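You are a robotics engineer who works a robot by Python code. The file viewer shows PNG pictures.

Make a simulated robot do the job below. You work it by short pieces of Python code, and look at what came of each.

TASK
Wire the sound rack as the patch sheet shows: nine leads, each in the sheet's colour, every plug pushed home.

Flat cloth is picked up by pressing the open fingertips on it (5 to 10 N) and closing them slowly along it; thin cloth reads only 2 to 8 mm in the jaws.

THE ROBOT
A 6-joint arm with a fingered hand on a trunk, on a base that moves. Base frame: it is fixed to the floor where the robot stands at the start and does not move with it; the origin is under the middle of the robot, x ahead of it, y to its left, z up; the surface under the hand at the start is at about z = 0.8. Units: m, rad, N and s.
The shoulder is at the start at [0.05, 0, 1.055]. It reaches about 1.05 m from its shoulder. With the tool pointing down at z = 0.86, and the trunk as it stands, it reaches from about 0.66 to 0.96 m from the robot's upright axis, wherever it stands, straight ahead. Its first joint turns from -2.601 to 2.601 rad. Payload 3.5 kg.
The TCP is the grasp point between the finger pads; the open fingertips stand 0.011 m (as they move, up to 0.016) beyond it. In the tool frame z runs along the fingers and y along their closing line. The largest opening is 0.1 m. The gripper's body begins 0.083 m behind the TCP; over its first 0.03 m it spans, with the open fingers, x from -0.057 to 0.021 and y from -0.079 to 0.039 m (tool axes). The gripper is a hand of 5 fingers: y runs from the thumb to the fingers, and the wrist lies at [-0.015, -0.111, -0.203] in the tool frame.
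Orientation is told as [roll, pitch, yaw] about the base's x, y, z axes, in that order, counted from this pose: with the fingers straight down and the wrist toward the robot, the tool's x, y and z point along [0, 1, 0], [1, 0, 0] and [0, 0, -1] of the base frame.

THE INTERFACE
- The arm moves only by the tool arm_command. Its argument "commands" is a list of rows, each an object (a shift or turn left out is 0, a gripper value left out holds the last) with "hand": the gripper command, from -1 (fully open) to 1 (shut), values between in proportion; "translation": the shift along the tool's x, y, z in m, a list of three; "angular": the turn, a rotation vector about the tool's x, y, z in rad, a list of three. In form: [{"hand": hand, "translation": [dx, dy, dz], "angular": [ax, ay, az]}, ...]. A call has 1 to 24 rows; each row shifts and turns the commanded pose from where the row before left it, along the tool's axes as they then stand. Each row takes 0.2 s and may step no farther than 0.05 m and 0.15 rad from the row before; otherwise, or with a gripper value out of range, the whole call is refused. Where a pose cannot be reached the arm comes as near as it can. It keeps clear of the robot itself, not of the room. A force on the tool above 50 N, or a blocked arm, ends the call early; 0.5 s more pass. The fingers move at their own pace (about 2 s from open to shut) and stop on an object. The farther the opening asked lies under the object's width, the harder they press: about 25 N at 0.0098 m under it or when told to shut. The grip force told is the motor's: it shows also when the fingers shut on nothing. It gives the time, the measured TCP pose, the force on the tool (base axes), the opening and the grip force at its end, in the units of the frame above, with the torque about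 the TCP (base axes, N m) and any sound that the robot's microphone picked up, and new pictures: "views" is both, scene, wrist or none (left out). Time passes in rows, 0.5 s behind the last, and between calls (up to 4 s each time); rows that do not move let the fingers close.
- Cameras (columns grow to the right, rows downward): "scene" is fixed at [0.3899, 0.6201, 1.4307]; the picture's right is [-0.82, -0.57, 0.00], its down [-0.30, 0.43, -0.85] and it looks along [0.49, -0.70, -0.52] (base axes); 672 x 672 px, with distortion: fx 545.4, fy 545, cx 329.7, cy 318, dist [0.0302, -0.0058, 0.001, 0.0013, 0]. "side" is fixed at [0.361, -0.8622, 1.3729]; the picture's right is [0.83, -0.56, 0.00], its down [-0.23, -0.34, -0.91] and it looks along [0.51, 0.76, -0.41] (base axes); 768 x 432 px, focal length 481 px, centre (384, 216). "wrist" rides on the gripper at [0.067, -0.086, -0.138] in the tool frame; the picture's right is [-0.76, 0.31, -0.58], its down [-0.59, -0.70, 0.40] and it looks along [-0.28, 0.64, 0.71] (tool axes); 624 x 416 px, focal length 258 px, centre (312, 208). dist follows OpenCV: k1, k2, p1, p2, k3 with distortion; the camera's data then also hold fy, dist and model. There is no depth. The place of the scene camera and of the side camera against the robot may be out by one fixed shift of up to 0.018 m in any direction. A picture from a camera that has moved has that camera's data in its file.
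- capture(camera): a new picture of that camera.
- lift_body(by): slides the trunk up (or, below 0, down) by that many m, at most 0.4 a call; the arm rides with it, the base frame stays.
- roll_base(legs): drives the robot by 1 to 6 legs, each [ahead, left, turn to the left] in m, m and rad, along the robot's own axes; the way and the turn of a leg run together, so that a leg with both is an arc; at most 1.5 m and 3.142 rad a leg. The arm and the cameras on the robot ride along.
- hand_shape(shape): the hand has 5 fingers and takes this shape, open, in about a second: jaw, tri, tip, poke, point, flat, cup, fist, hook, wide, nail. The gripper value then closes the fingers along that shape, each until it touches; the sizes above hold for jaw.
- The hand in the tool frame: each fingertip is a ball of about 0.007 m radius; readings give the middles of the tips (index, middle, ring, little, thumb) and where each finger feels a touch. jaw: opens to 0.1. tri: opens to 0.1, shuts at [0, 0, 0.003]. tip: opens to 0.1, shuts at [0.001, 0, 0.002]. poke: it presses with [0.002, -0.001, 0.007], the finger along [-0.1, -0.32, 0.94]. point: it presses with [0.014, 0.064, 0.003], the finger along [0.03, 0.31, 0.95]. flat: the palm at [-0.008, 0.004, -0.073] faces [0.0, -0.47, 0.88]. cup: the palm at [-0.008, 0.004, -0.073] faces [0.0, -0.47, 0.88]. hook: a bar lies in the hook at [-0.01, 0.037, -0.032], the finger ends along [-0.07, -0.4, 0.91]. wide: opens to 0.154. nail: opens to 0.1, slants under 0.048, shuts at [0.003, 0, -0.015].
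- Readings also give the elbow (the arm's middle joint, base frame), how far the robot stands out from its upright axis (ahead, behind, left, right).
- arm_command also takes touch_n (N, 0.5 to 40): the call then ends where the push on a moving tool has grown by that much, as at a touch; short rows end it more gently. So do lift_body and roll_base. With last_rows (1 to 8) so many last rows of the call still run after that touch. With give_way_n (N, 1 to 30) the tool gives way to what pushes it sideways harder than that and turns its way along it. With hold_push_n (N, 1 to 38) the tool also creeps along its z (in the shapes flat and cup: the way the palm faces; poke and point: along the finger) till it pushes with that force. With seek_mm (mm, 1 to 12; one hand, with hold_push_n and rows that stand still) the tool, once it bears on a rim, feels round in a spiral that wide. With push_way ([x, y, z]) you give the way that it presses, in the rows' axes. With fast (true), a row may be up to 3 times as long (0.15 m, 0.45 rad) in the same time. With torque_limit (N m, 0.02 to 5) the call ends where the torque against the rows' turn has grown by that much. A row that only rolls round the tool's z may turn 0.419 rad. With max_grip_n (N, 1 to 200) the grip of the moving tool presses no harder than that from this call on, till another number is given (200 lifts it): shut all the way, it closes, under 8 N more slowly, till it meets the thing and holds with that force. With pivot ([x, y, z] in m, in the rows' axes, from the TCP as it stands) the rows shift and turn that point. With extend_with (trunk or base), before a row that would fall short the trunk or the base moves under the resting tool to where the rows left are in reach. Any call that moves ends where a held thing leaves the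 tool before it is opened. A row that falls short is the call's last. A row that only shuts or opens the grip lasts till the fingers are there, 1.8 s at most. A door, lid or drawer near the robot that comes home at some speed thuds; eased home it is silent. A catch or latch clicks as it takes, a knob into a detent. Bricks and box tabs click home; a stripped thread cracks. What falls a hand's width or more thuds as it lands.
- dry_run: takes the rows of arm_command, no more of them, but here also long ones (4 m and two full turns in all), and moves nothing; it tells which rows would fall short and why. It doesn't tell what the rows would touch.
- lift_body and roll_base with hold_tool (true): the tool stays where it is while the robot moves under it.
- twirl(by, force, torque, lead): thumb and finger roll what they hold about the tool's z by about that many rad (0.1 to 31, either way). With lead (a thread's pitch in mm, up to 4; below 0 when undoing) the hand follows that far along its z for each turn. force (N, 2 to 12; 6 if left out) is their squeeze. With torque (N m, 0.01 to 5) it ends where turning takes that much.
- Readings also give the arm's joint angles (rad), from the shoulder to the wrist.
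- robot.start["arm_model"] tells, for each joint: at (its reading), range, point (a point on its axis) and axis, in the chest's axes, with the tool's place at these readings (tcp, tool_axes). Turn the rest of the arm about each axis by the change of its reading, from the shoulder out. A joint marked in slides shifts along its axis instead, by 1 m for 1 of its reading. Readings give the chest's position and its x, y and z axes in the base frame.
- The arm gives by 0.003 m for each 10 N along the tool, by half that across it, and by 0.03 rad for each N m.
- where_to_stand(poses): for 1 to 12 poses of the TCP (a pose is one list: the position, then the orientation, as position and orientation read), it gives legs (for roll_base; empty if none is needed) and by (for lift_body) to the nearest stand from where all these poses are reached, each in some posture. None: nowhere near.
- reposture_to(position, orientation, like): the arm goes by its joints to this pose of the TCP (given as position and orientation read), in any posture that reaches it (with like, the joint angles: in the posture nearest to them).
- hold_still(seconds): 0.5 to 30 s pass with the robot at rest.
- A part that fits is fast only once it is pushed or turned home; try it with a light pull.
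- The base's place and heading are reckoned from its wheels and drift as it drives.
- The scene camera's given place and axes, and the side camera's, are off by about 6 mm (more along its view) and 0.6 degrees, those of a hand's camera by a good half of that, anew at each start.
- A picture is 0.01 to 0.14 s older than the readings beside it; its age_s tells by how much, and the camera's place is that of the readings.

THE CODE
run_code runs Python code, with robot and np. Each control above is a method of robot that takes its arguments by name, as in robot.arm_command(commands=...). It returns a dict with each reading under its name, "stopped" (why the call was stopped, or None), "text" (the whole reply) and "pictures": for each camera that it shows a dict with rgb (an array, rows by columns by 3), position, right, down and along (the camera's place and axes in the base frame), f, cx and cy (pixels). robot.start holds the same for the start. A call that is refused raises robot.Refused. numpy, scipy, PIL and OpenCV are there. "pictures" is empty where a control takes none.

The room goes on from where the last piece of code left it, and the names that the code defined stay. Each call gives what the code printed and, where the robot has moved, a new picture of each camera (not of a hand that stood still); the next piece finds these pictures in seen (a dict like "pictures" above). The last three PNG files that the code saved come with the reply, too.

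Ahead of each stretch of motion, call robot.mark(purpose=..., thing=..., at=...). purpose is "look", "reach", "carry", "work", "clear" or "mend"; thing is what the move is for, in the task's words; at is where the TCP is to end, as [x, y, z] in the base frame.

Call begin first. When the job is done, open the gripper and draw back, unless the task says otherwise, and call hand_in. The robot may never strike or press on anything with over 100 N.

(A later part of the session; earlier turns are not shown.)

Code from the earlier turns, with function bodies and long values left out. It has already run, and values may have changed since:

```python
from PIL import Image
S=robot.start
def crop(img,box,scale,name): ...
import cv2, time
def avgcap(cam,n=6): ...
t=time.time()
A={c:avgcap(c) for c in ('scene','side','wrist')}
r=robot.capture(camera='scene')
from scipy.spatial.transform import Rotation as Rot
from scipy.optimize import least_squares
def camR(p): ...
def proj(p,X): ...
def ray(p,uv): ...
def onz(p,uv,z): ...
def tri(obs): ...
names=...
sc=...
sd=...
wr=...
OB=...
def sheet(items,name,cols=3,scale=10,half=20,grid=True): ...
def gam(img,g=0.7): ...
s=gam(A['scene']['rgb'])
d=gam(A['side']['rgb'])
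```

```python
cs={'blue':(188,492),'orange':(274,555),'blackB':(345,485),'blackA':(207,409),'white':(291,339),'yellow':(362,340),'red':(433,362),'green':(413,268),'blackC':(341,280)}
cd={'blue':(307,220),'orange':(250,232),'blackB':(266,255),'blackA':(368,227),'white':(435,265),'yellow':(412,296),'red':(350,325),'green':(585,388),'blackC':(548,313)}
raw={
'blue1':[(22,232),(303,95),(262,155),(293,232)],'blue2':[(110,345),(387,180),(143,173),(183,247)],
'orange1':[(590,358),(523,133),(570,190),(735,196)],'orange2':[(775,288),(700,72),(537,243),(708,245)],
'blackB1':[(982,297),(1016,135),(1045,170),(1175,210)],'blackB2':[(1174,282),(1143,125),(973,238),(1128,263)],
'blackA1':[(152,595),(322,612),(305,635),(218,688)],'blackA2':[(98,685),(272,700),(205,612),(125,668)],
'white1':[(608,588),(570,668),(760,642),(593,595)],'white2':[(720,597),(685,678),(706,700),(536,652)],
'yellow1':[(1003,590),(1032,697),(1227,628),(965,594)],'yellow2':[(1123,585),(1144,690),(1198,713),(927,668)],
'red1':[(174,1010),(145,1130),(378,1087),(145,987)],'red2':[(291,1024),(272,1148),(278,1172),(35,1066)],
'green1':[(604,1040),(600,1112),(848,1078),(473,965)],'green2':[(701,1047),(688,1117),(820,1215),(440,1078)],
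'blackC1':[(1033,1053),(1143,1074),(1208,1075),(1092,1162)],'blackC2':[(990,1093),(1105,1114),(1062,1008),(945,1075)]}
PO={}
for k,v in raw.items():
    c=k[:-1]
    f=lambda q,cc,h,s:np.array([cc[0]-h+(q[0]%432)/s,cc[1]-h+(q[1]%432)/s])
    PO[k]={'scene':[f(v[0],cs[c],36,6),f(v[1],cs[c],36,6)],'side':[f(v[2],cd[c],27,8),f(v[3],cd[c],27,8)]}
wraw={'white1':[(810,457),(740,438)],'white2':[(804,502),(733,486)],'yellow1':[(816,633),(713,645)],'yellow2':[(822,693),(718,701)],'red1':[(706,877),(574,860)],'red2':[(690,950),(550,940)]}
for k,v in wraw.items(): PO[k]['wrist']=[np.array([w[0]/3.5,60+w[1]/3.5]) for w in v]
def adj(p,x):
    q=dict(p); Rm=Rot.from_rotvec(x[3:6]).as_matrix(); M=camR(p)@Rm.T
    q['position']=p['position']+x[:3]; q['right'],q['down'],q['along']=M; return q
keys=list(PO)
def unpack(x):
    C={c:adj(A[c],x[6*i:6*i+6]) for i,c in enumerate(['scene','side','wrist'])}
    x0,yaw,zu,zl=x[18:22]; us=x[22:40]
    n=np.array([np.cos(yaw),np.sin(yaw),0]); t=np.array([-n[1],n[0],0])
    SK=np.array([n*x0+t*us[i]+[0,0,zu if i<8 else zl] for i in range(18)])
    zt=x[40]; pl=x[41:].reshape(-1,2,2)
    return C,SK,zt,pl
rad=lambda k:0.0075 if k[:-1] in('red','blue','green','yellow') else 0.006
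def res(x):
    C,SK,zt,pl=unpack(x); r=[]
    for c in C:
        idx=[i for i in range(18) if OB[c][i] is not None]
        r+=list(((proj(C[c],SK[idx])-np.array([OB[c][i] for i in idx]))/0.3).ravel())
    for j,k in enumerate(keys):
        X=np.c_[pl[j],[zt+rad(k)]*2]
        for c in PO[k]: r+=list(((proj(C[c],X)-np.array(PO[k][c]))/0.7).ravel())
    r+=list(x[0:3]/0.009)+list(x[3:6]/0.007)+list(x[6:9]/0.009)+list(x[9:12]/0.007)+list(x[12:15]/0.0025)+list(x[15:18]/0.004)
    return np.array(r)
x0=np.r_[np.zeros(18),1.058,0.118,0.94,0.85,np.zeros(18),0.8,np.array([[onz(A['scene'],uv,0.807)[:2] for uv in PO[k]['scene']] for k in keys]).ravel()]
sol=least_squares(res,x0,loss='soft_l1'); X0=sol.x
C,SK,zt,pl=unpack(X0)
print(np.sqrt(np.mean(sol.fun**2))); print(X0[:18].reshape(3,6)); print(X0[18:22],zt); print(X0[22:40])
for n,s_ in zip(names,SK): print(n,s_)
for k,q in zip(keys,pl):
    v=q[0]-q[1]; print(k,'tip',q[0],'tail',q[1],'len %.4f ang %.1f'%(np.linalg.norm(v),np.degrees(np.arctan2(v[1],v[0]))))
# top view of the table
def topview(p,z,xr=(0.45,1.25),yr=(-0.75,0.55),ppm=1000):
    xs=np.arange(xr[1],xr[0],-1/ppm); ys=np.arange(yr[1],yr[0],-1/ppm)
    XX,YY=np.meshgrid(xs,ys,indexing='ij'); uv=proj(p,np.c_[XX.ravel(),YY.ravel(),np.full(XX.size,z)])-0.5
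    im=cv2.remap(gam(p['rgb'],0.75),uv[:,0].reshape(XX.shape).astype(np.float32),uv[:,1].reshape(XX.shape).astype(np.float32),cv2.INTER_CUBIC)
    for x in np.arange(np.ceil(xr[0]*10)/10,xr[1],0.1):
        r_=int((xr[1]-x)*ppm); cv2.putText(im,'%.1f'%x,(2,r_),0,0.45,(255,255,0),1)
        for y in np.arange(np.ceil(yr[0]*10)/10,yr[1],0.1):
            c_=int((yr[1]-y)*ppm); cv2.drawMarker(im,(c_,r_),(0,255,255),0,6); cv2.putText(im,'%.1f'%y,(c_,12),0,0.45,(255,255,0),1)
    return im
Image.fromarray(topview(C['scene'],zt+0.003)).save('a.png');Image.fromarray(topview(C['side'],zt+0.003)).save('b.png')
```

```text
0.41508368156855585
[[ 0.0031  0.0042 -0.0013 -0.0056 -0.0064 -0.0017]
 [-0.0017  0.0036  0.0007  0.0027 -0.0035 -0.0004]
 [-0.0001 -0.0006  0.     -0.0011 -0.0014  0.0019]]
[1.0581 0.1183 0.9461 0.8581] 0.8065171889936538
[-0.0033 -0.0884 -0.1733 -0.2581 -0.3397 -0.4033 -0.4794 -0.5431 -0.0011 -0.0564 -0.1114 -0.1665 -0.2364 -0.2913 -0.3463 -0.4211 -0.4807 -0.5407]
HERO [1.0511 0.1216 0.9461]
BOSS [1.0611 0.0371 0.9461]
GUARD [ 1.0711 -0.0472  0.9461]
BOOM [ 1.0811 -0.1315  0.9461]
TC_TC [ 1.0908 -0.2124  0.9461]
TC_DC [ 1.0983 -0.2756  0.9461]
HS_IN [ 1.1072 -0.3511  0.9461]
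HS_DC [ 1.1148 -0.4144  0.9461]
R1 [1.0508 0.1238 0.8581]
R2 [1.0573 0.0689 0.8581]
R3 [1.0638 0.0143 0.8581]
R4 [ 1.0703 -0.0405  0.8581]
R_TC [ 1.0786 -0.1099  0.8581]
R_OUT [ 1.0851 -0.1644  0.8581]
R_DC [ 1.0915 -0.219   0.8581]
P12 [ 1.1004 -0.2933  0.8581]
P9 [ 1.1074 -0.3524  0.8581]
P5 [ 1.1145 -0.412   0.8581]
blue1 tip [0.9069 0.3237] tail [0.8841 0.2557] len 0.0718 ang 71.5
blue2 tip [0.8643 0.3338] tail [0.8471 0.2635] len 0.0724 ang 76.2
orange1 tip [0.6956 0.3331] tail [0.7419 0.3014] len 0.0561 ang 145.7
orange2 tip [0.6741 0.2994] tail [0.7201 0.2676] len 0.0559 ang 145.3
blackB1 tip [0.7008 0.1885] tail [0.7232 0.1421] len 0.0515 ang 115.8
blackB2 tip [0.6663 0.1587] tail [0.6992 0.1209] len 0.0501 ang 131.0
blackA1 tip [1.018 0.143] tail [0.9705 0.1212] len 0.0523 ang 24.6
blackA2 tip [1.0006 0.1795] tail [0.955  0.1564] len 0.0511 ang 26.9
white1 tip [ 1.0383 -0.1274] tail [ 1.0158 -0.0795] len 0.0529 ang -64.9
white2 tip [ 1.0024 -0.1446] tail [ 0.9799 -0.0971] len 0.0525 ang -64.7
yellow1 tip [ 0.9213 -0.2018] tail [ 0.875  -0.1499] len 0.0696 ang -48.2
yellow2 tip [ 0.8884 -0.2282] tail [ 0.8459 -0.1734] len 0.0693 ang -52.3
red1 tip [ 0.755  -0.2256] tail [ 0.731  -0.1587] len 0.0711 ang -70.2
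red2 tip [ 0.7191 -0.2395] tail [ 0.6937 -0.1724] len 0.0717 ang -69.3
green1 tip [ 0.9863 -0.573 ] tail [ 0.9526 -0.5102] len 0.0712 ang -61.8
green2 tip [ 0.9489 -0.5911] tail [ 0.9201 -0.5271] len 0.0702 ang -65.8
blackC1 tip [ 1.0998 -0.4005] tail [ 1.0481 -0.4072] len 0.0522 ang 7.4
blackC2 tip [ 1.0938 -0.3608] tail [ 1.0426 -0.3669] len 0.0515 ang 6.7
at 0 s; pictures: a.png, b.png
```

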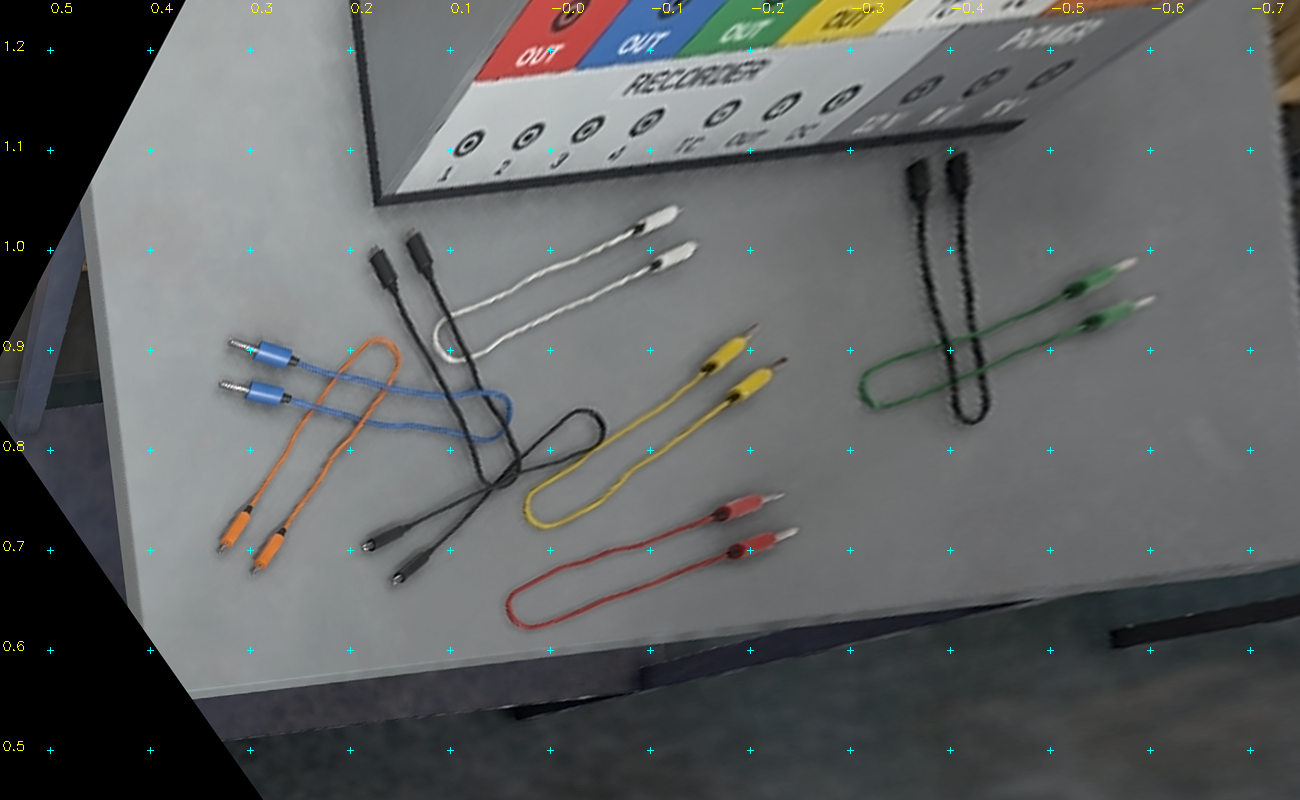

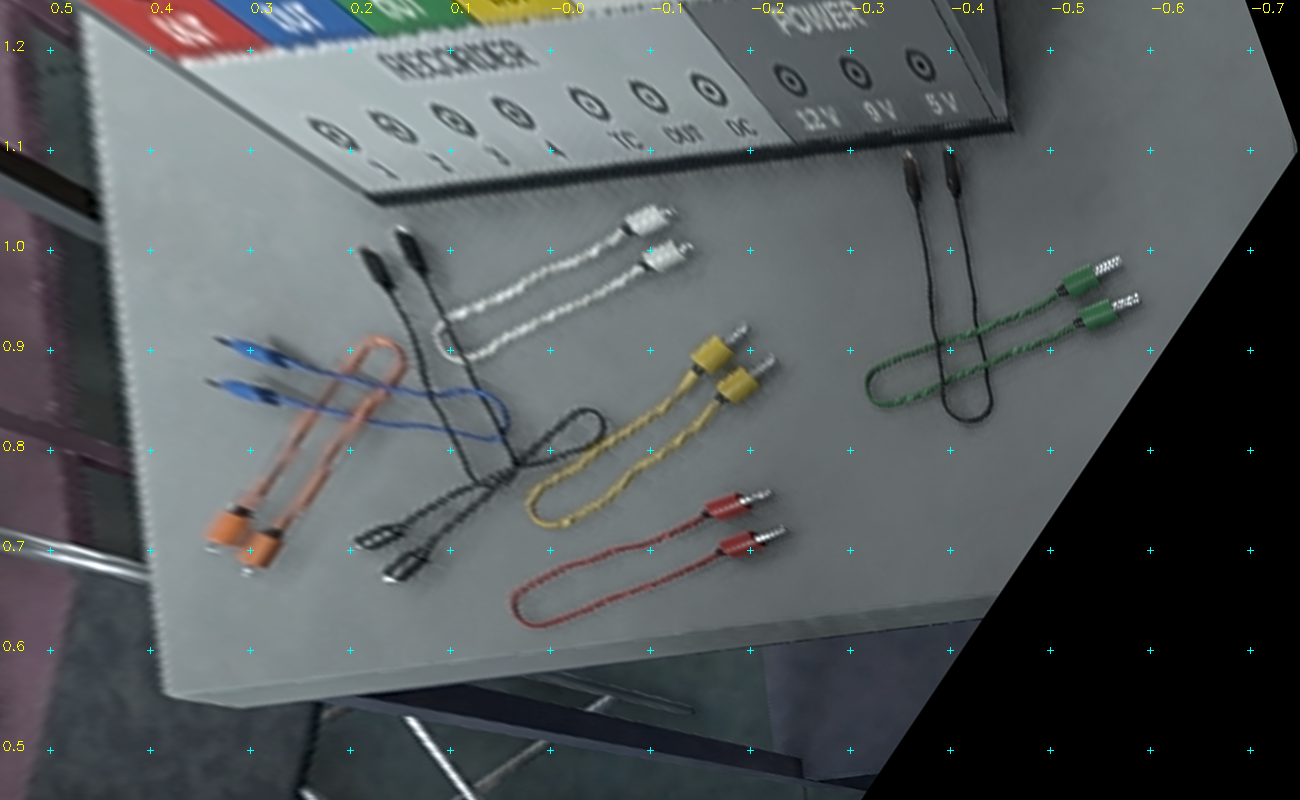

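```python
robot.mark(purpose="reach",thing="first lead's plug",at=[1.07,-0.40,0.813])
r=robot.hand_shape(shape="tip"); print(r['text'])
B={c:avgcap(c,3) for c in ('scene','side','wrist')}
crop(gam(B['scene']['rgb']),(400,0,600,140),6,'a.png')
crop(gam(B['side']['rgb']),(260,0,420,100),7,'b.png')
```

```text
time: 0.9
position: [0.7203, -0.1897, 1.2704]
orientation: [0.0, 0.001, 0.0]
contact_force: [-0.4, 0.0, -0.1]
wrist_torque: [-0.01, 0.0, 0.03]
opening: 0.0996
finger_force: 0.0
shape: tip
fingertips: [[0.0015, 0.055, -0.0002], [-0.0086, -0.0106, -0.0295], [-0.024, -0.0165, -0.0356], [-0.0338, -0.0135, -0.0417], [-0.0006, -0.0577, 0.003]]
joint angles: [0.353, 2.185, 0.0, 0.246, 0.209, -1.569, -0.286]
elbow: [0.53, -0.1767, 1.4154]
trunk travel left (down, up): [-0.55, 0.16]
robot x, y, heading: [-0.0014, 0.0005, -0.001]
stands out: [0.784, 0.31, 0.31, 0.31]
chest position: [0.0014, 0.0008, 1.0537]
chest axes: [[1.0, 0.0, -0.0008], [0.0, 1.0, -0.0002], [0.0008, 0.0002, 1.0]]
at 1 s; pictures: scene, wrist, side, a.png, b.png
```

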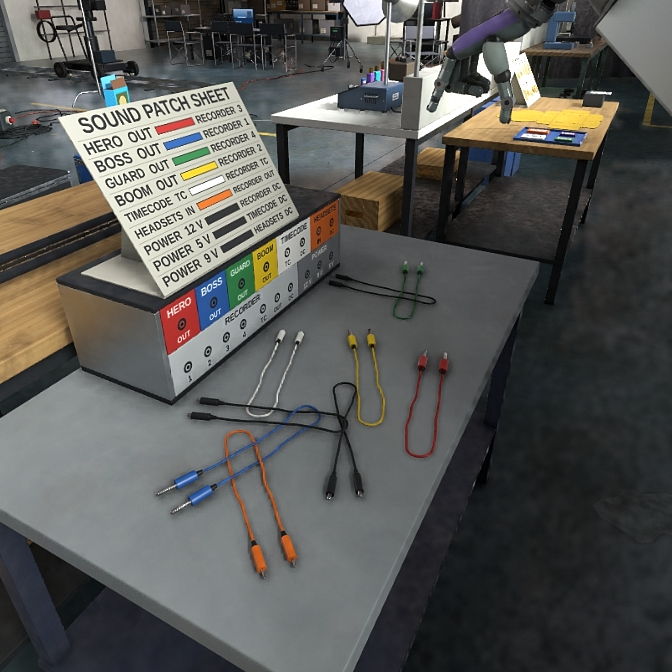

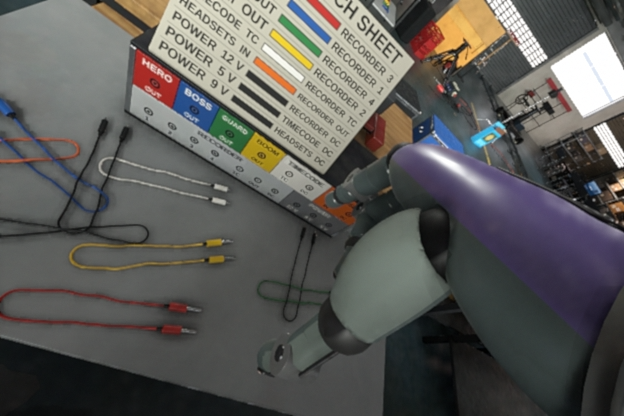

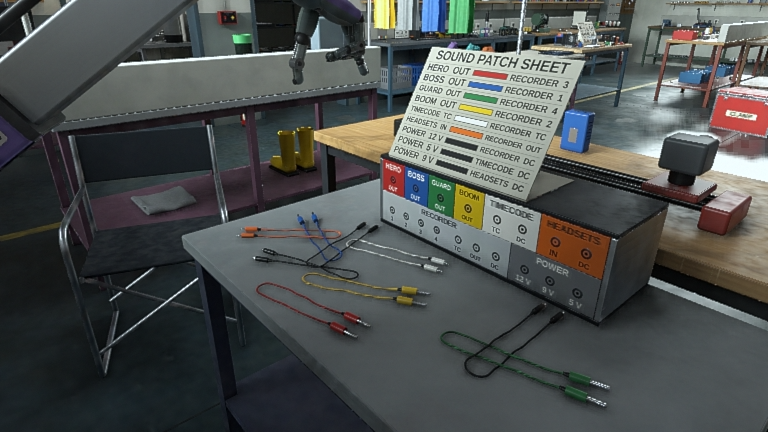

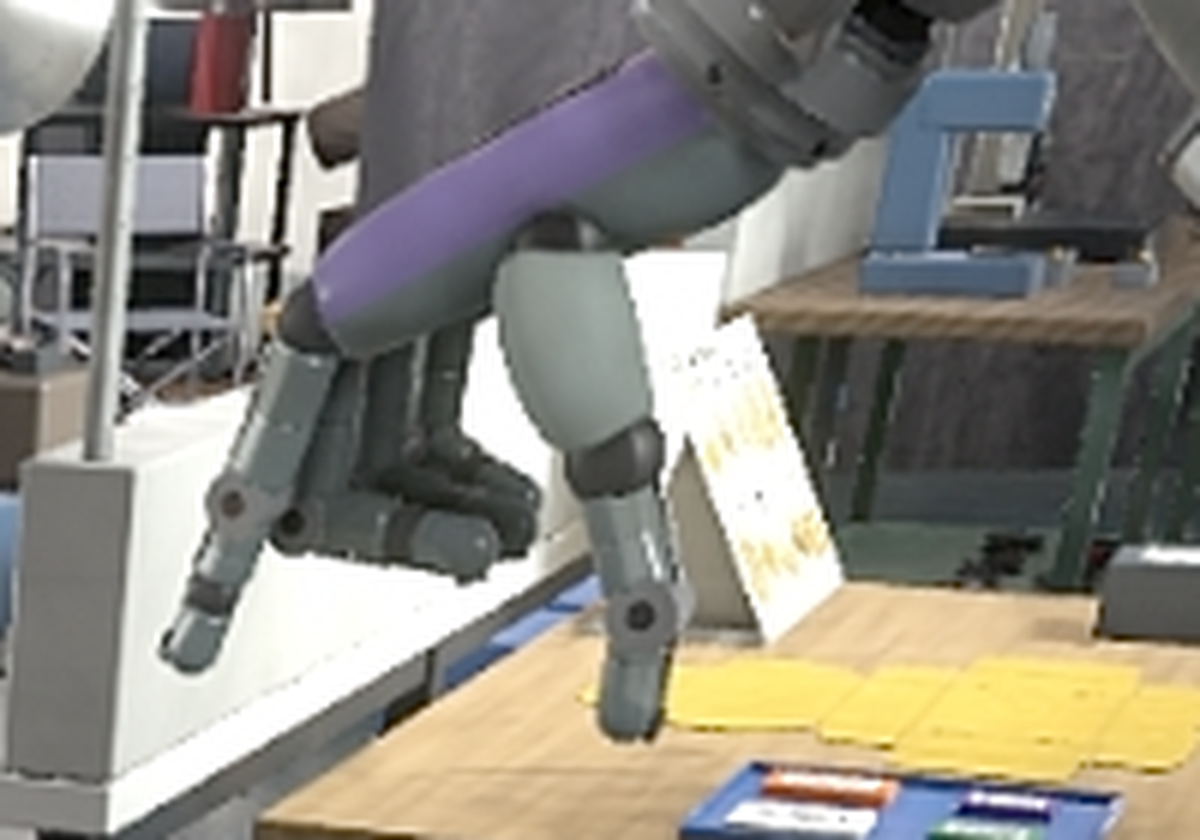

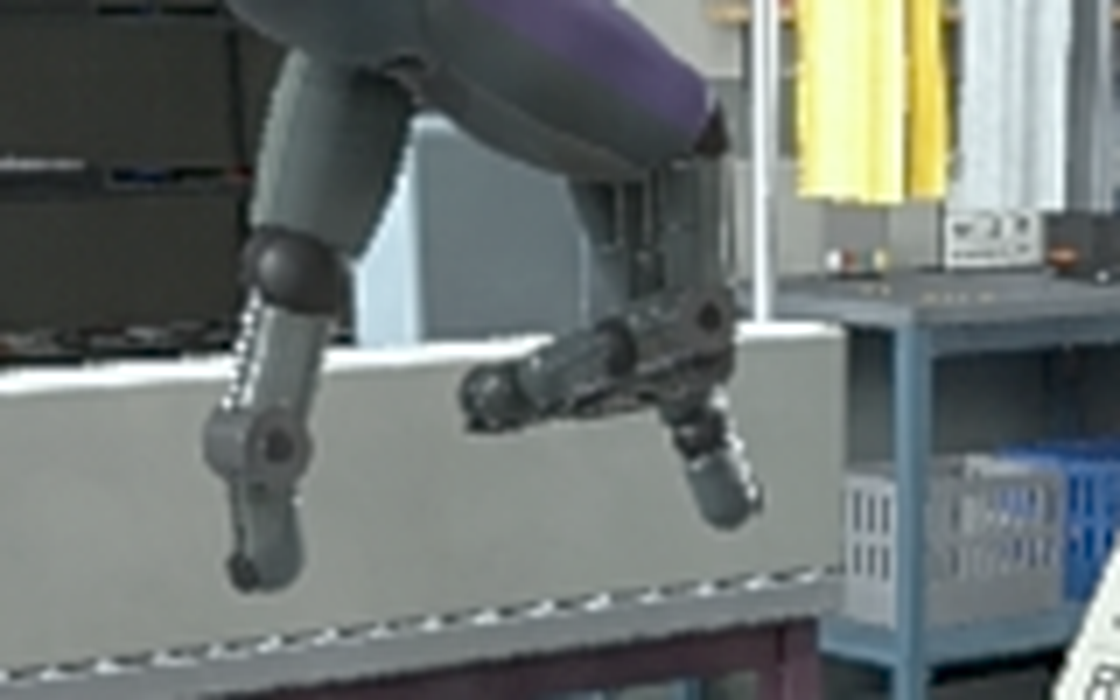

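```python
AM=S['arm_model']; at=np.array(AM['at']); AX=np.array(AM['axis']); PT=np.array(AM['point']); RG=np.array(AM['range'])
R0=np.array([[0,1,0],[1,0,0],[0,0,-1.]]).T
def ori2R(o): return Rot.from_euler('xyz',o).as_matrix()@R0
def R2ori(Rm): return Rot.from_matrix(Rm@R0.T).as_euler('xyz')
def fk(q):
    Rm=np.eye(3); p=np.zeros(3)
    for i in range(7):
        if i==2: continue
        a=AX[i]/np.linalg.norm(AX[i]); dq=q[i]-at[i]
        if AM['slides'][i]: p=p+Rm@a*dq
        else:
            Ri=Rot.from_rotvec(a*dq).as_matrix(); p=p+Rm@(PT[i]-Ri@PT[i]); Rm=Rm@Ri
    return Rm@np.array(AM['tcp'])+p, Rm@np.array(AM['tool_axes']).T
WT=np.array([-0.015,-0.111,-0.203]); SH=np.array([0.0492,0,0])
def armframe(q0,q1):
    el=q1-np.pi/2; a=np.array([np.cos(el)*np.cos(q0),-np.cos(el)*np.sin(q0),np.sin(el)]); b=np.array([-np.sin(q0),-np.cos(q0),0]); return np.array([a,b,np.cross(a,b)]).T
_F=armframe(at[0],at[1]); _Rw=Rot.from_euler('XYX',at[4:]).as_matrix(); RT6=(_F@_Rw).T@np.array(AM['tool_axes']).T
def ik(p,Rm,base,zc):
    Rb=Rot.from_euler('z',base[2]).as_matrix(); pc=Rb.T@(p-np.array([base[0],base[1],zc])); Rc=Rb.T@Rm
    d=pc+Rc@WT-SH; L=np.linalg.norm(d); q0=-np.arctan2(d[1],d[0]); q1=np.pi/2+np.arcsin(d[2]/L)
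    e=Rot.from_matrix(armframe(q0,q1).T@Rc@RT6.T).as_euler('XYX')
    w=lambda a:(a+np.pi)%(2*np.pi)-np.pi
    return np.array([q0,q1,0,L-0.48,w(e[0]+np.pi),-e[1],w(e[2]+np.pi)])
print(ik(np.array(r['position']),ori2R(r['orientation']),[0.0014,0.0008,0],1.0537), r['joint angles'])
UP=np.array([0,0,1.])
def Rgrasp(psi,opt,tilt=np.radians(40),roll=0,pitch=0):
    f=np.array([np.cos(psi),np.sin(psi),0]); l=np.array([-f[1],f[0],0]); u=UP
    c,s_=np.cos(tilt),np.sin(tilt)
    M=np.array([c*f+s_*u,-l,s_*f-c*u]).T if opt=='A' else np.array([-c*f-s_*u,l,s_*f-c*u]).T
    return Rot.from_rotvec(f*roll).as_matrix()@M
YAW=X0[19]; NV=np.array([np.cos(YAW),np.sin(YAW),0]); TV=np.array([-NV[1],NV[0],0]); NP=X0[18]
PL={}
for k,q in zip(keys,pl):
    v=q[0]-q[1]; psi=np.arctan2(v[1],v[0]); g=q[1]+v/np.linalg.norm(v)*0.025; PL[k]=(np.r_[g,0.812],psi)
def margin(q): return min((q[3]-0.0)/0.1,(0.3316-q[3])/0.1,(2.007-abs(q[5]))/0.5,(3-abs(q[6]))/0.5,(2.86-abs(q[4]))/0.5)
def table(base,zcs=(1.05,1.13,1.21)):
    for k,(g,psi) in PL.items():
        s_=k.ljust(9)
        for o in 'AB':
            Rm=Rgrasp(psi,o); w=g+Rm@WT
            s_+=' | %s wn %.2f '%(o,NP-w@NV)+' '.join('(%.2f %.2f)'%tuple(ik(g,Rm,base,z)[[3,5]]) for z in zcs)
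        print(s_)
    for n,g in zip(names,SK):
        s_=n.ljust(9)
        for o in 'AB':
            Rm=Rgrasp(YAW,o); s_+=' | %s '%o+' '.join('(%.2f %.2f)'%tuple(ik(g-0.015*NV,Rm,base,z)[[3,5]]) for z in zcs)
        print(s_)
for nb,tb in[(0.12,-0.2)]:
    b=NV*nb+TV*tb; print(b); table([b[0],b[1],0])
```

```text
[ 0.3523  2.1849  0.      0.2486  0.2087 -1.571  -0.2862] [0.353, 2.185, 0.0, 0.246, 0.209, -1.569, -0.286]
[ 0.1428 -0.1844  0.    ]
blue1     | A wn 0.30 (0.19 -0.55) (0.20 -0.44) (0.23 -0.34) | B wn 0.09 (0.35 -1.64) (0.36 -1.58) (0.38 -1.52)
blue2     | A wn 0.33 (0.16 -0.53) (0.18 -0.41) (0.20 -0.30) | B wn 0.11 (0.33 -1.68) (0.35 -1.61) (0.36 -1.56)
orange1   | A wn 0.27 (0.20 -1.17) (0.21 -1.10) (0.24 -1.04) | B wn 0.14 (0.39 -2.32) (0.40 -2.23) (0.42 -2.15)
orange2   | A wn 0.30 (0.16 -1.18) (0.18 -1.11) (0.20 -1.05) | B wn 0.17 (0.35 -2.32) (0.36 -2.23) (0.38 -2.14)
blackB1   | A wn 0.39 (0.04 -0.87) (0.06 -0.78) (0.09 -0.71) | B wn 0.19 (0.26 -2.16) (0.27 -2.08) (0.29 -1.99)
blackB2   | A wn 0.38 (0.05 -1.13) (0.07 -1.04) (0.10 -0.97) | B wn 0.20 (0.25 -2.28) (0.26 -2.18) (0.28 -2.09)
blackA1   | A wn 0.23 (0.25 -1.01) (0.26 -0.94) (0.28 -0.88) | B wn 0.14 (0.28 -1.12) (0.29 -1.06) (0.31 -1.00)
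blackA2   | A wn 0.24 (0.25 -1.02) (0.26 -0.95) (0.28 -0.89) | B wn 0.14 (0.28 -1.12) (0.29 -1.05) (0.31 -0.99)
white1    | A wn -0.01 (0.44 -2.04) (0.45 -1.98) (0.47 -1.91) | B wn 0.19 (0.22 -0.70) (0.23 -0.61) (0.26 -0.53)
white2    | A wn 0.03 (0.40 -2.03) (0.41 -1.96) (0.43 -1.90) | B wn 0.23 (0.18 -0.69) (0.20 -0.59) (0.22 -0.51)
yellow1   | A wn 0.18 (0.24 -1.81) (0.26 -1.74) (0.28 -1.67) | B wn 0.35 (0.06 -0.53) (0.08 -0.38) (0.11 -0.25)
yellow2   | A wn 0.20 (0.22 -1.84) (0.23 -1.76) (0.26 -1.69) | B wn 0.38 (0.03 -0.52) (0.05 -0.37) (0.08 -0.24)
red1      | A wn 0.27 (0.16 -2.06) (0.17 -1.97) (0.20 -1.87) | B wn 0.48 (-0.06 -0.69) (-0.04 -0.56) (-0.01 -0.48)
red2      | A wn 0.31 (0.11 -2.04) (0.13 -1.94) (0.16 -1.84) | B wn 0.52 (-0.10 -0.65) (-0.08 -0.51) (-0.04 -0.43)
green1    | A wn 0.11 (0.35 -1.63) (0.36 -1.57) (0.38 -1.51) | B wn 0.31 (0.21 -0.59) (0.22 -0.49) (0.24 -0.39)
green2    | A wn 0.14 (0.33 -1.66) (0.34 -1.60) (0.36 -1.54) | B wn 0.34 (0.19 -0.58) (0.20 -0.46) (0.22 -0.36)
blackC1   | A wn 0.18 (0.26 -0.74) (0.28 -0.66) (0.30 -0.59) | B wn 0.16 (0.37 -1.39) (0.38 -1.34) (0.40 -1.28)
blackC2   | A wn 0.18 (0.25 -0.78) (0.27 -0.70) (0.29 -0.63) | B wn 0.16 (0.35 -1.35) (0.36 -1.29) (0.38 -1.24)
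HERO      | A (0.32 -1.37) (0.32 -1.30) (0.33 -1.24) | B (0.28 -1.01) (0.28 -0.93) (0.29 -0.85)
BOSS      | A (0.29 -1.29) (0.29 -1.22) (0.30 -1.16) | B (0.28 -1.08) (0.28 -1.01) (0.28 -0.94)
GUARD     | A (0.27 -1.21) (0.27 -1.14) (0.28 -1.07) | B (0.28 -1.16) (0.28 -1.09) (0.29 -1.02)
BOOM      | A (0.26 -1.13) (0.26 -1.05) (0.26 -0.98) | B (0.30 -1.24) (0.29 -1.17) (0.30 -1.10)
TC_TC     | A (0.25 -1.05) (0.25 -0.97) (0.26 -0.90) | B (0.32 -1.31) (0.31 -1.25) (0.32 -1.18)
TC_DC     | A (0.26 -0.99) (0.26 -0.91) (0.27 -0.84) | B (0.34 -1.37) (0.34 -1.31) (0.34 -1.25)
HS_IN     | A (0.27 -0.93) (0.27 -0.85) (0.28 -0.77) | B (0.37 -1.43) (0.37 -1.37) (0.37 -1.31)
HS_DC     | A (0.29 -0.88) (0.29 -0.80) (0.30 -0.72) | B (0.40 -1.48) (0.40 -1.42) (0.40 -1.37)
R1        | A (0.32 -1.30) (0.33 -1.24) (0.34 -1.18) | B (0.28 -0.92) (0.29 -0.85) (0.30 -0.78)
R2        | A (0.30 -1.25) (0.31 -1.18) (0.32 -1.13) | B (0.28 -0.97) (0.28 -0.90) (0.30 -0.83)
R3        | A (0.28 -1.19) (0.29 -1.13) (0.31 -1.07) | B (0.28 -1.02) (0.28 -0.95) (0.30 -0.89)
R4        | A (0.27 -1.14) (0.28 -1.07) (0.30 -1.01) | B (0.28 -1.07) (0.29 -1.01) (0.30 -0.94)
R_TC      | A (0.26 -1.07) (0.27 -1.00) (0.28 -0.94) | B (0.29 -1.14) (0.30 -1.08) (0.31 -1.02)
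R_OUT     | A (0.25 -1.01) (0.26 -0.94) (0.28 -0.88) | B (0.30 -1.20) (0.31 -1.13) (0.32 -1.07)
R_DC      | A (0.25 -0.96) (0.26 -0.88) (0.28 -0.82) | B (0.32 -1.25) (0.32 -1.19) (0.34 -1.13)
P12       | A (0.26 -0.89) (0.27 -0.81) (0.29 -0.74) | B (0.34 -1.32) (0.35 -1.26) (0.36 -1.20)
P9        | A (0.27 -0.84) (0.28 -0.76) (0.30 -0.69) | B (0.37 -1.37) (0.37 -1.31) (0.39 -1.25)
P5        | A (0.29 -0.79) (0.30 -0.71) (0.31 -0.64) | B (0.40 -1.41) (0.40 -1.36) (0.42 -1.31)
at 1 s; pictures: none, as the robot has not moved
```

```python
LOG=[]; ST={}
def keep(r):
    if 'position' in r:
        ST.update({k:v for k,v in r.items() if k not in('pictures',)})
        ST['p']=np.array(r['position']); ST['R']=ori2R(r['orientation'])
    return r
def brief(r):
    skip=('trunk travel','robot x','stands out','chest','elbow','shape')
    print(' | '.join(l for l in r['text'].split('\n') if not l.startswith(skip)))
b=NV*0.13+TV*-0.18; print(b)
robot.mark(purpose="reach",thing="black lead's plug",at=[1.069,-0.364,0.813])
r=keep(robot.roll_base(legs=[[float(b[0]),float(b[1]),0.0]])); print(r['text'])
r=keep(robot.lift_body(by=0.10)); print(r['text'])
```

```text
[ 0.1503 -0.1634  0.    ]
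time: 3.1
position: [0.8664, -0.358, 1.2682]
orientation: [0.001, 0.001, -0.007]
contact_force: [0.6, -0.6, -0.8]
wrist_torque: [0.01, 0.01, -0.01]
opening: 0.0996
finger_force: 0.0
shape: tip
fingertips: [[0.0015, 0.055, -0.0002], [-0.0089, -0.0114, -0.0319], [-0.0248, -0.0168, -0.0417], [-0.0335, -0.0159, -0.0483], [-0.0006, -0.0577, 0.003]]
joint angles: [0.353, 2.185, 0.0, 0.246, 0.208, -1.569, -0.286]
elbow: [0.6759, -0.3424, 1.4137]
trunk travel left (down, up): [-0.55, 0.16]
robot x, y, heading: [0.1484, -0.1645, -0.001]
stands out: [0.784, 0.324, 0.31, 0.31]
chest position: [0.1497, -0.1651, 1.0548]
chest axes: [[1.0, -0.0051, -0.0008], [0.0051, 1.0, -0.0002], [0.0008, 0.0002, 1.0]]
time: 4.9
position: [0.8651, -0.3581, 1.3686]
orientation: [0.001, 0.001, -0.007]
contact_force: [0.3, -0.4, -0.8]
wrist_torque: [0.0, -0.01, 0.03]
opening: 0.0996
finger_force: 0.0
shape: tip
fingertips: [[0.0015, 0.055, -0.0002], [-0.0089, -0.0114, -0.0319], [-0.0248, -0.0168, -0.0417], [-0.0335, -0.0159, -0.0483], [-0.0006, -0.0577, 0.003]]
joint angles: [0.351, 2.185, 0.0, 0.246, 0.208, -1.571, -0.286]
elbow: [0.6726, -0.3445, 1.5159]
trunk travel left (down, up): [-0.65, 0.06]
robot x, y, heading: [0.1482, -0.1643, -0.001]
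stands out: [0.784, 0.324, 0.31, 0.31]
chest position: [0.1489, -0.1641, 1.1536]
chest axes: [[1.0, -0.0051, -0.0008], [0.0051, 1.0, -0.0002], [0.0008, 0.0002, 1.0]]
at 5 s; pictures: scene, wrist, side
```

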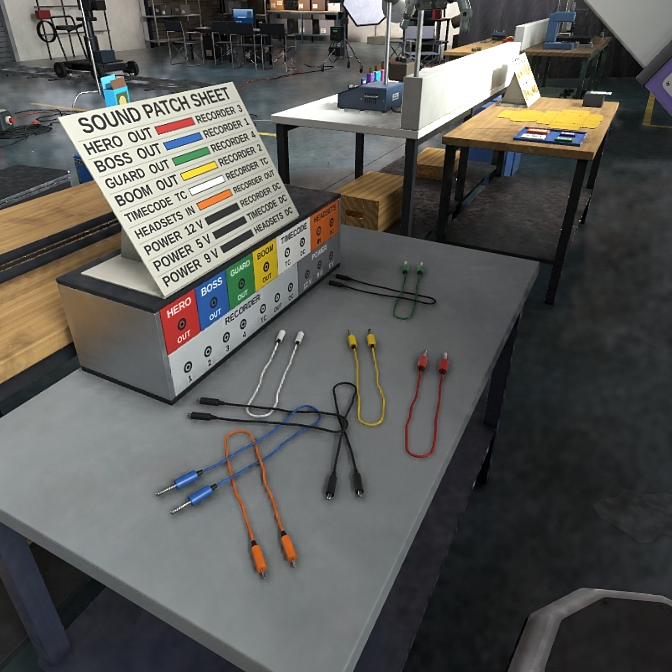

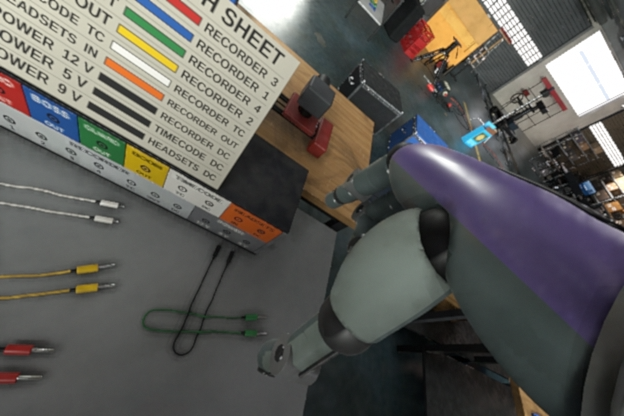

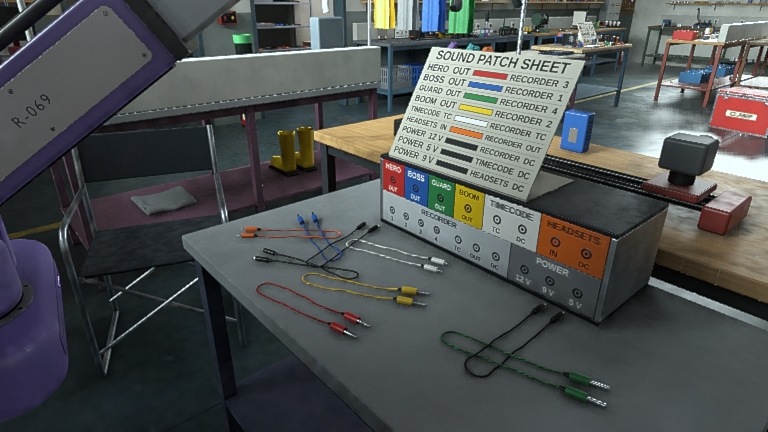

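```python
from scipy.spatial.transform import Slerp
WFAR=avgcap('wrist',4)
def base_now():
    c=ST['chest position']; a=ST['chest axes'][0]; return [c[0],c[1],np.arctan2(a[1],a[0])],c[2]
def fillet(P,r=0.04):
    P=[np.array(p,float) for p in P]; out=[P[0]]; idx=[0]
    for i in range(1,len(P)-1):
        a,b,c=P[i-1],P[i],P[i+1]; la=np.linalg.norm(b-a); lc=np.linalg.norm(c-b)
        ra=min(r,la*0.5); rc=min(r,lc*0.5); A_=b+(a-b)/max(la,1e-9)*ra; C_=b+(c-b)/max(lc,1e-9)*rc
        for t in np.linspace(0,1,11):
            out.append((1-t)**2*A_+2*t*(1-t)*b+t*t*C_); idx.append(i+( -(1-2*t)*ra/max(la,1e-9) if t<0.5 else (2*t-1)*rc/max(lc,1e-9)))
    out.append(P[-1]); idx.append(len(P)-1)
    return np.array(out),np.array(idx)+np.arange(len(idx))*1e-9
def plan(wps,vmax=0.042,wmax=0.13,r=0.04,acc=0.34,v0=0.0,v1=0.0,start=None):
    """wps: list of (p,R[,speed factor up to there]); gives row poses on a rounded path with eased ends"""
    st=start or (ST['p'],ST['R'])
    W=[st]+list(wps); pts,idx=fillet([w[0] for w in W],r)
    s=np.linspace(0,len(W)-1,600); P=np.stack([np.interp(s,idx,pts[:,k]) for k in range(3)],1)
    Rs=Slerp(np.arange(len(W)),Rot.from_matrix([w[1] for w in W]))(s)
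    fac=np.array([(W[min(int(x)+1,len(W)-1)][2] if len(W[min(int(x)+1,len(W)-1)])>2 else 1.) for x in s[:-1]])
    ds=np.maximum(np.linalg.norm(np.diff(P,axis=0),axis=1)/vmax,(Rs[1:]*Rs[:-1].inv()).magnitude()/wmax)+1e-9
    v=np.r_[fac,fac[-1]].astype(float); v[0]=min(v[0],max(v0,0.08)); v[-1]=min(v[-1],max(v1,0.08))
    for i in range(1,len(v)): v[i]=min(v[i],np.sqrt(v[i-1]**2+2*acc*ds[i-1]))
    for i in range(len(v)-2,-1,-1): v[i]=min(v[i],np.sqrt(v[i+1]**2+2*acc*ds[i]))
    T=np.r_[0,np.cumsum(ds/((v[1:]+v[:-1])/2))]; n=max(1,int(np.ceil(T[-1])))
    si=np.interp(np.linspace(0,T[-1],n+1)[1:],T,s); si=np.clip(si,0,len(W)-1)
    Pn=np.stack([np.interp(si,idx,pts[:,k]) for k in range(3)],1); Pn[-1]=W[-1][0]
    Rn=Slerp(np.arange(len(W)),Rot.from_matrix([w[1] for w in W]))(si).as_matrix()
    return list(zip(Pn,Rn))
def torows(poses,hand=None,start=None):
    p,Rm=start or (ST['p'],ST['R']); rows=[]
    for i,(q,Q) in enumerate(poses):
        row={'translation':[float(x) for x in Rm.T@(q-p)],'angular':[float(x) for x in Rot.from_matrix(Rm.T@Q).as_rotvec()]}
        h=hand[i] if isinstance(hand,(list,np.ndarray)) else hand
        if h is not None: row['hand']=float(h)
        rows.append(row); p,Rm=q,Q
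    return rows
def H(op): return float(np.clip(1-op/0.05,-1,1))
SPH=[((0.067,-0.086,-0.138),0.025,'cam'),(WT,0.06,'wrist'),((-0.015,-0.066,-0.143),0.042,'flange'),((0.005,-0.04,-0.09),0.02,'thumbbase'),((0.005,-0.035,-0.05),0.013,'thumbk'),((0.01,0.025,-0.08),0.014,'idxk'),((0.005,0.035,-0.04),0.01,'idxp'),((-0.045,0.015,-0.085),0.014,'litk'),((-0.042,0.025,-0.055),0.009,'litp'),((-0.028,0.03,-0.042),0.009,'ringp'),((-0.011,0.033,-0.037),0.009,'midp'),((-0.04,-0.03,-0.105),0.02,'palm'),((-0.025,-0.017,-0.042),0.007,'ringt'),((-0.0335,-0.016,-0.048),0.007,'litt')]
ZT=0.803
def obst(X):
    n=X@NV-NP; t=X@TV; z=X[2]
    dr=np.linalg.norm([max(-n,0,n-0.2),max(t-0.055,0,-0.595-t),max(z-1.0,0)])
    a=np.array([0.0,1.0]); b=np.array([0.17,1.25]); q=np.array([n,z]); k=np.clip((q-a)@(b-a)/((b-a)@(b-a)),0,1)
    dsx=np.hypot(np.linalg.norm(q-a-k*(b-a)),max(t-0.05,0,-0.40-t))
    return {'rack':dr,'sheet':dsx,'table':z-ZT}
def check(poses):
    base,zc=base_now(); best={}; Q=[]
    for p,Rm in poses:
        Q.append(ik(p,Rm,base,zc))
        for c,rr,nm in SPH:
            for k,dv in obst(p+Rm@np.array(c)).items():
                if dv-rr<best.get(k,(9,))[0]: best[k]=(round(float(dv-rr),3),nm)
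    Q=np.array(Q); print(len(poses),'rows; clear',best,'slide %.3f..%.3f'%(Q[:,3].min(),Q[:,3].max()),'q5 %.2f..%.2f'%(Q[:,5].min(),Q[:,5].max()),'|q4| %.2f |q6| %.2f'%(abs(Q[:,4]).max(),abs(Q[:,6]).max()),'dq %.2f'%(abs(np.diff(Q,axis=0)).max() if len(Q)>1 else 0))
    return Q
def run(poses,hand=None,show=True,**kw):
    rows=torows(poses,hand)
    for i in range(0,len(rows),24):
        r=keep(robot.arm_command(commands=rows[i:i+24],**kw))
        if r['stopped']: break
    if show: brief(r); print('   off target mm',((ST['p']-poses[-1][0])*1000).round(1),'rad',Rot.from_matrix(ST['R']@poses[-1][1].T).as_rotvec().round(3))
    return r
g,psi=PL['blackC2']; Rg=Rgrasp(psi,'A')
hov=g-0.045*NV+0.075*UP
ps=plan([(hov,Rg)]); check(ps)
print(robot.dry_run(commands=torows(ps,H(0.024)))['text'])
```

```text
15 rows; clear {'rack': (0.098, 'idxp'), 'sheet': (0.103, 'cam'), 'table': (0.089, 'ringp')} slide 0.149..0.240 q5 -1.55..-0.70 |q4| 0.73 |q6| 1.93 dq 0.24
every row is in reach
fingertips at the last pose, as now bent (base frame): [[1.03, -0.424, 0.889], [0.994, -0.361, 0.907], [0.976, -0.358, 0.904], [0.964, -0.36, 0.903], [1.018, -0.311, 0.886]]
at 5 s; pictures: scene, wrist, side
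```

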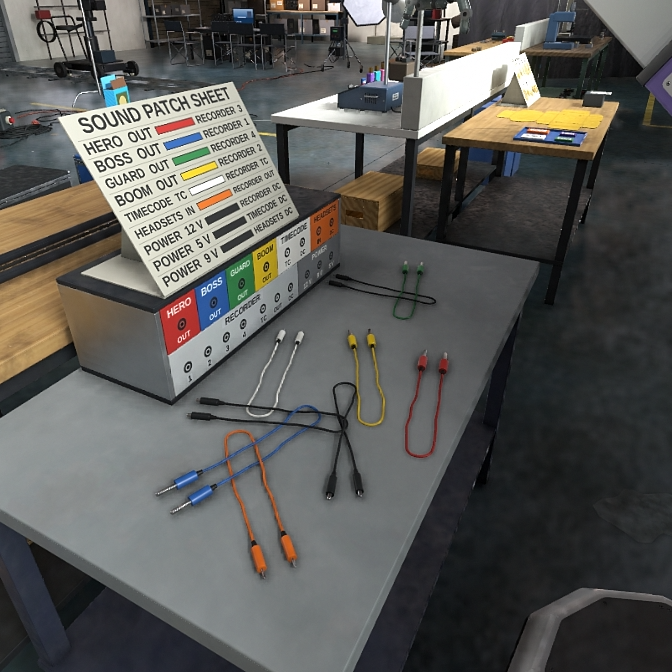

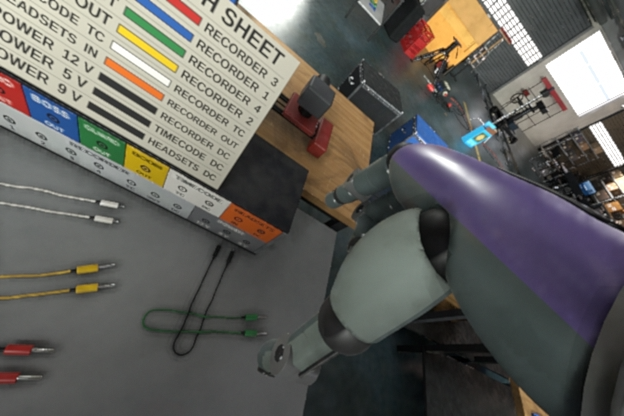

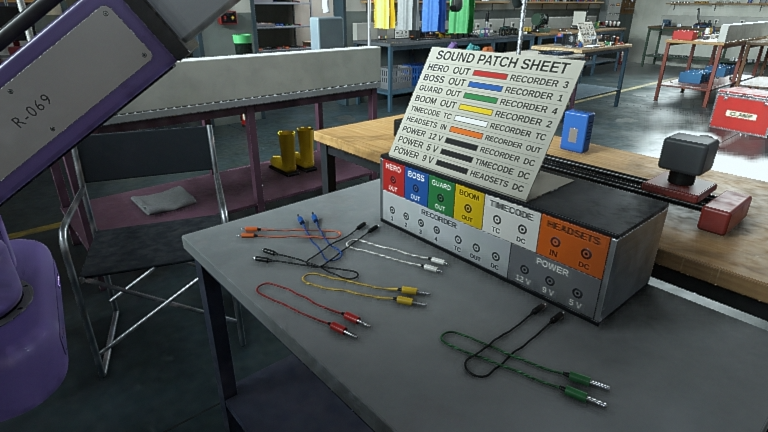

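```python
VIEWS=[dict(WFAR,p=ST['p'].copy(),R=ST['R'].copy())]
def wview(n=4,store=True):
    w=avgcap('wrist',n); w['p']=ST['p'].copy(); w['R']=ST['R'].copy(); w['tips']=np.array(ST['fingertips']); w['q']=ST['joint angles']
    if store: VIEWS.append(w)
    return w
robot.mark(purpose="reach",thing="black lead's first plug",at=[float(x) for x in g])
r=run(ps,H(0.025))
w=wview()
crop(gam(w['rgb']),(0,0,624,416),2.2,'a.png')
print({k:v for k,v in w.items() if k!='rgb'})
print('cam in tool',w['R'].T@(w['position']-w['p']), camR(w)@w['R'])
w0=VIEWS[0]; print('cam in tool',w0['R'].T@(w0['position']-w0['p']), camR(w0)@w0['R'])
```

```text
time: 9.0 | position: [1.0238, -0.3705, 0.8906] | orientation: [0.694, -0.003, -1.446] | contact_force: [0.0, -0.5, 0.1] | wrist_torque: [-0.01, -0.02, -0.02] | opening: 0.023 | finger_force: 0.1 | fingertips: [[-0.0005, 0.0194, 0.0033], [-0.0089, -0.0114, -0.0319], [-0.0248, -0.0168, -0.0417], [-0.0325, -0.0154, -0.0487], [0.0008, -0.02, 0.0028]] | joint angles: [0.161, 1.4, 0.0, 0.209, -0.723, -0.709, 1.913] | joints allow a turn about the tool's z of: [1.92, -0.698]
   off target mm [ 1.  -1.2  3.6] rad [-0.003  0.004  0.007]
{'position': array([ 0.9753, -0.2884,  1.0395]), 'right': array([-0.9055, -0.4222, -0.0431]), 'down': array([-0.2803,  0.6713, -0.686 ]), 'along': array([ 0.3186, -0.6092, -0.7262]), 'f': 257.6, 'cx': 312.0, 'cy': 208.0, 'age_s': 0.082, 'std': np.float64(3.705549872631297), 'p': array([ 1.0238, -0.3705,  0.8906]), 'R': array([[ 0.7625,  0.1245,  0.6349],
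       [ 0.0976, -0.9922,  0.0773],
       [ 0.6396,  0.003 , -0.7687]]), 'tips': array([[-0.0005,  0.0194,  0.0033],
       [-0.0089, -0.0114, -0.0319],
       [-0.0248, -0.0168, -0.0417],
       [-0.0325, -0.0154, -0.0487],
       [ 0.0008, -0.02  ,  0.0028]]), 'q': [0.161, 1.4, 0.0, 0.209, -0.723, -0.709, 1.913]}
cam in tool [ 0.0663 -0.0871 -0.1389] [[-0.7592  0.3061 -0.5744]
 [-0.5871 -0.7031  0.4013]
 [-0.281   0.6419  0.7134]]
cam in tool [ 0.0677 -0.0851 -0.1374] [[-0.7569  0.3091 -0.5759]
 [-0.5895 -0.7032  0.3974]
 [-0.2821  0.6402  0.7145]]
at 9 s; pictures: scene, wrist, side, a.png
```

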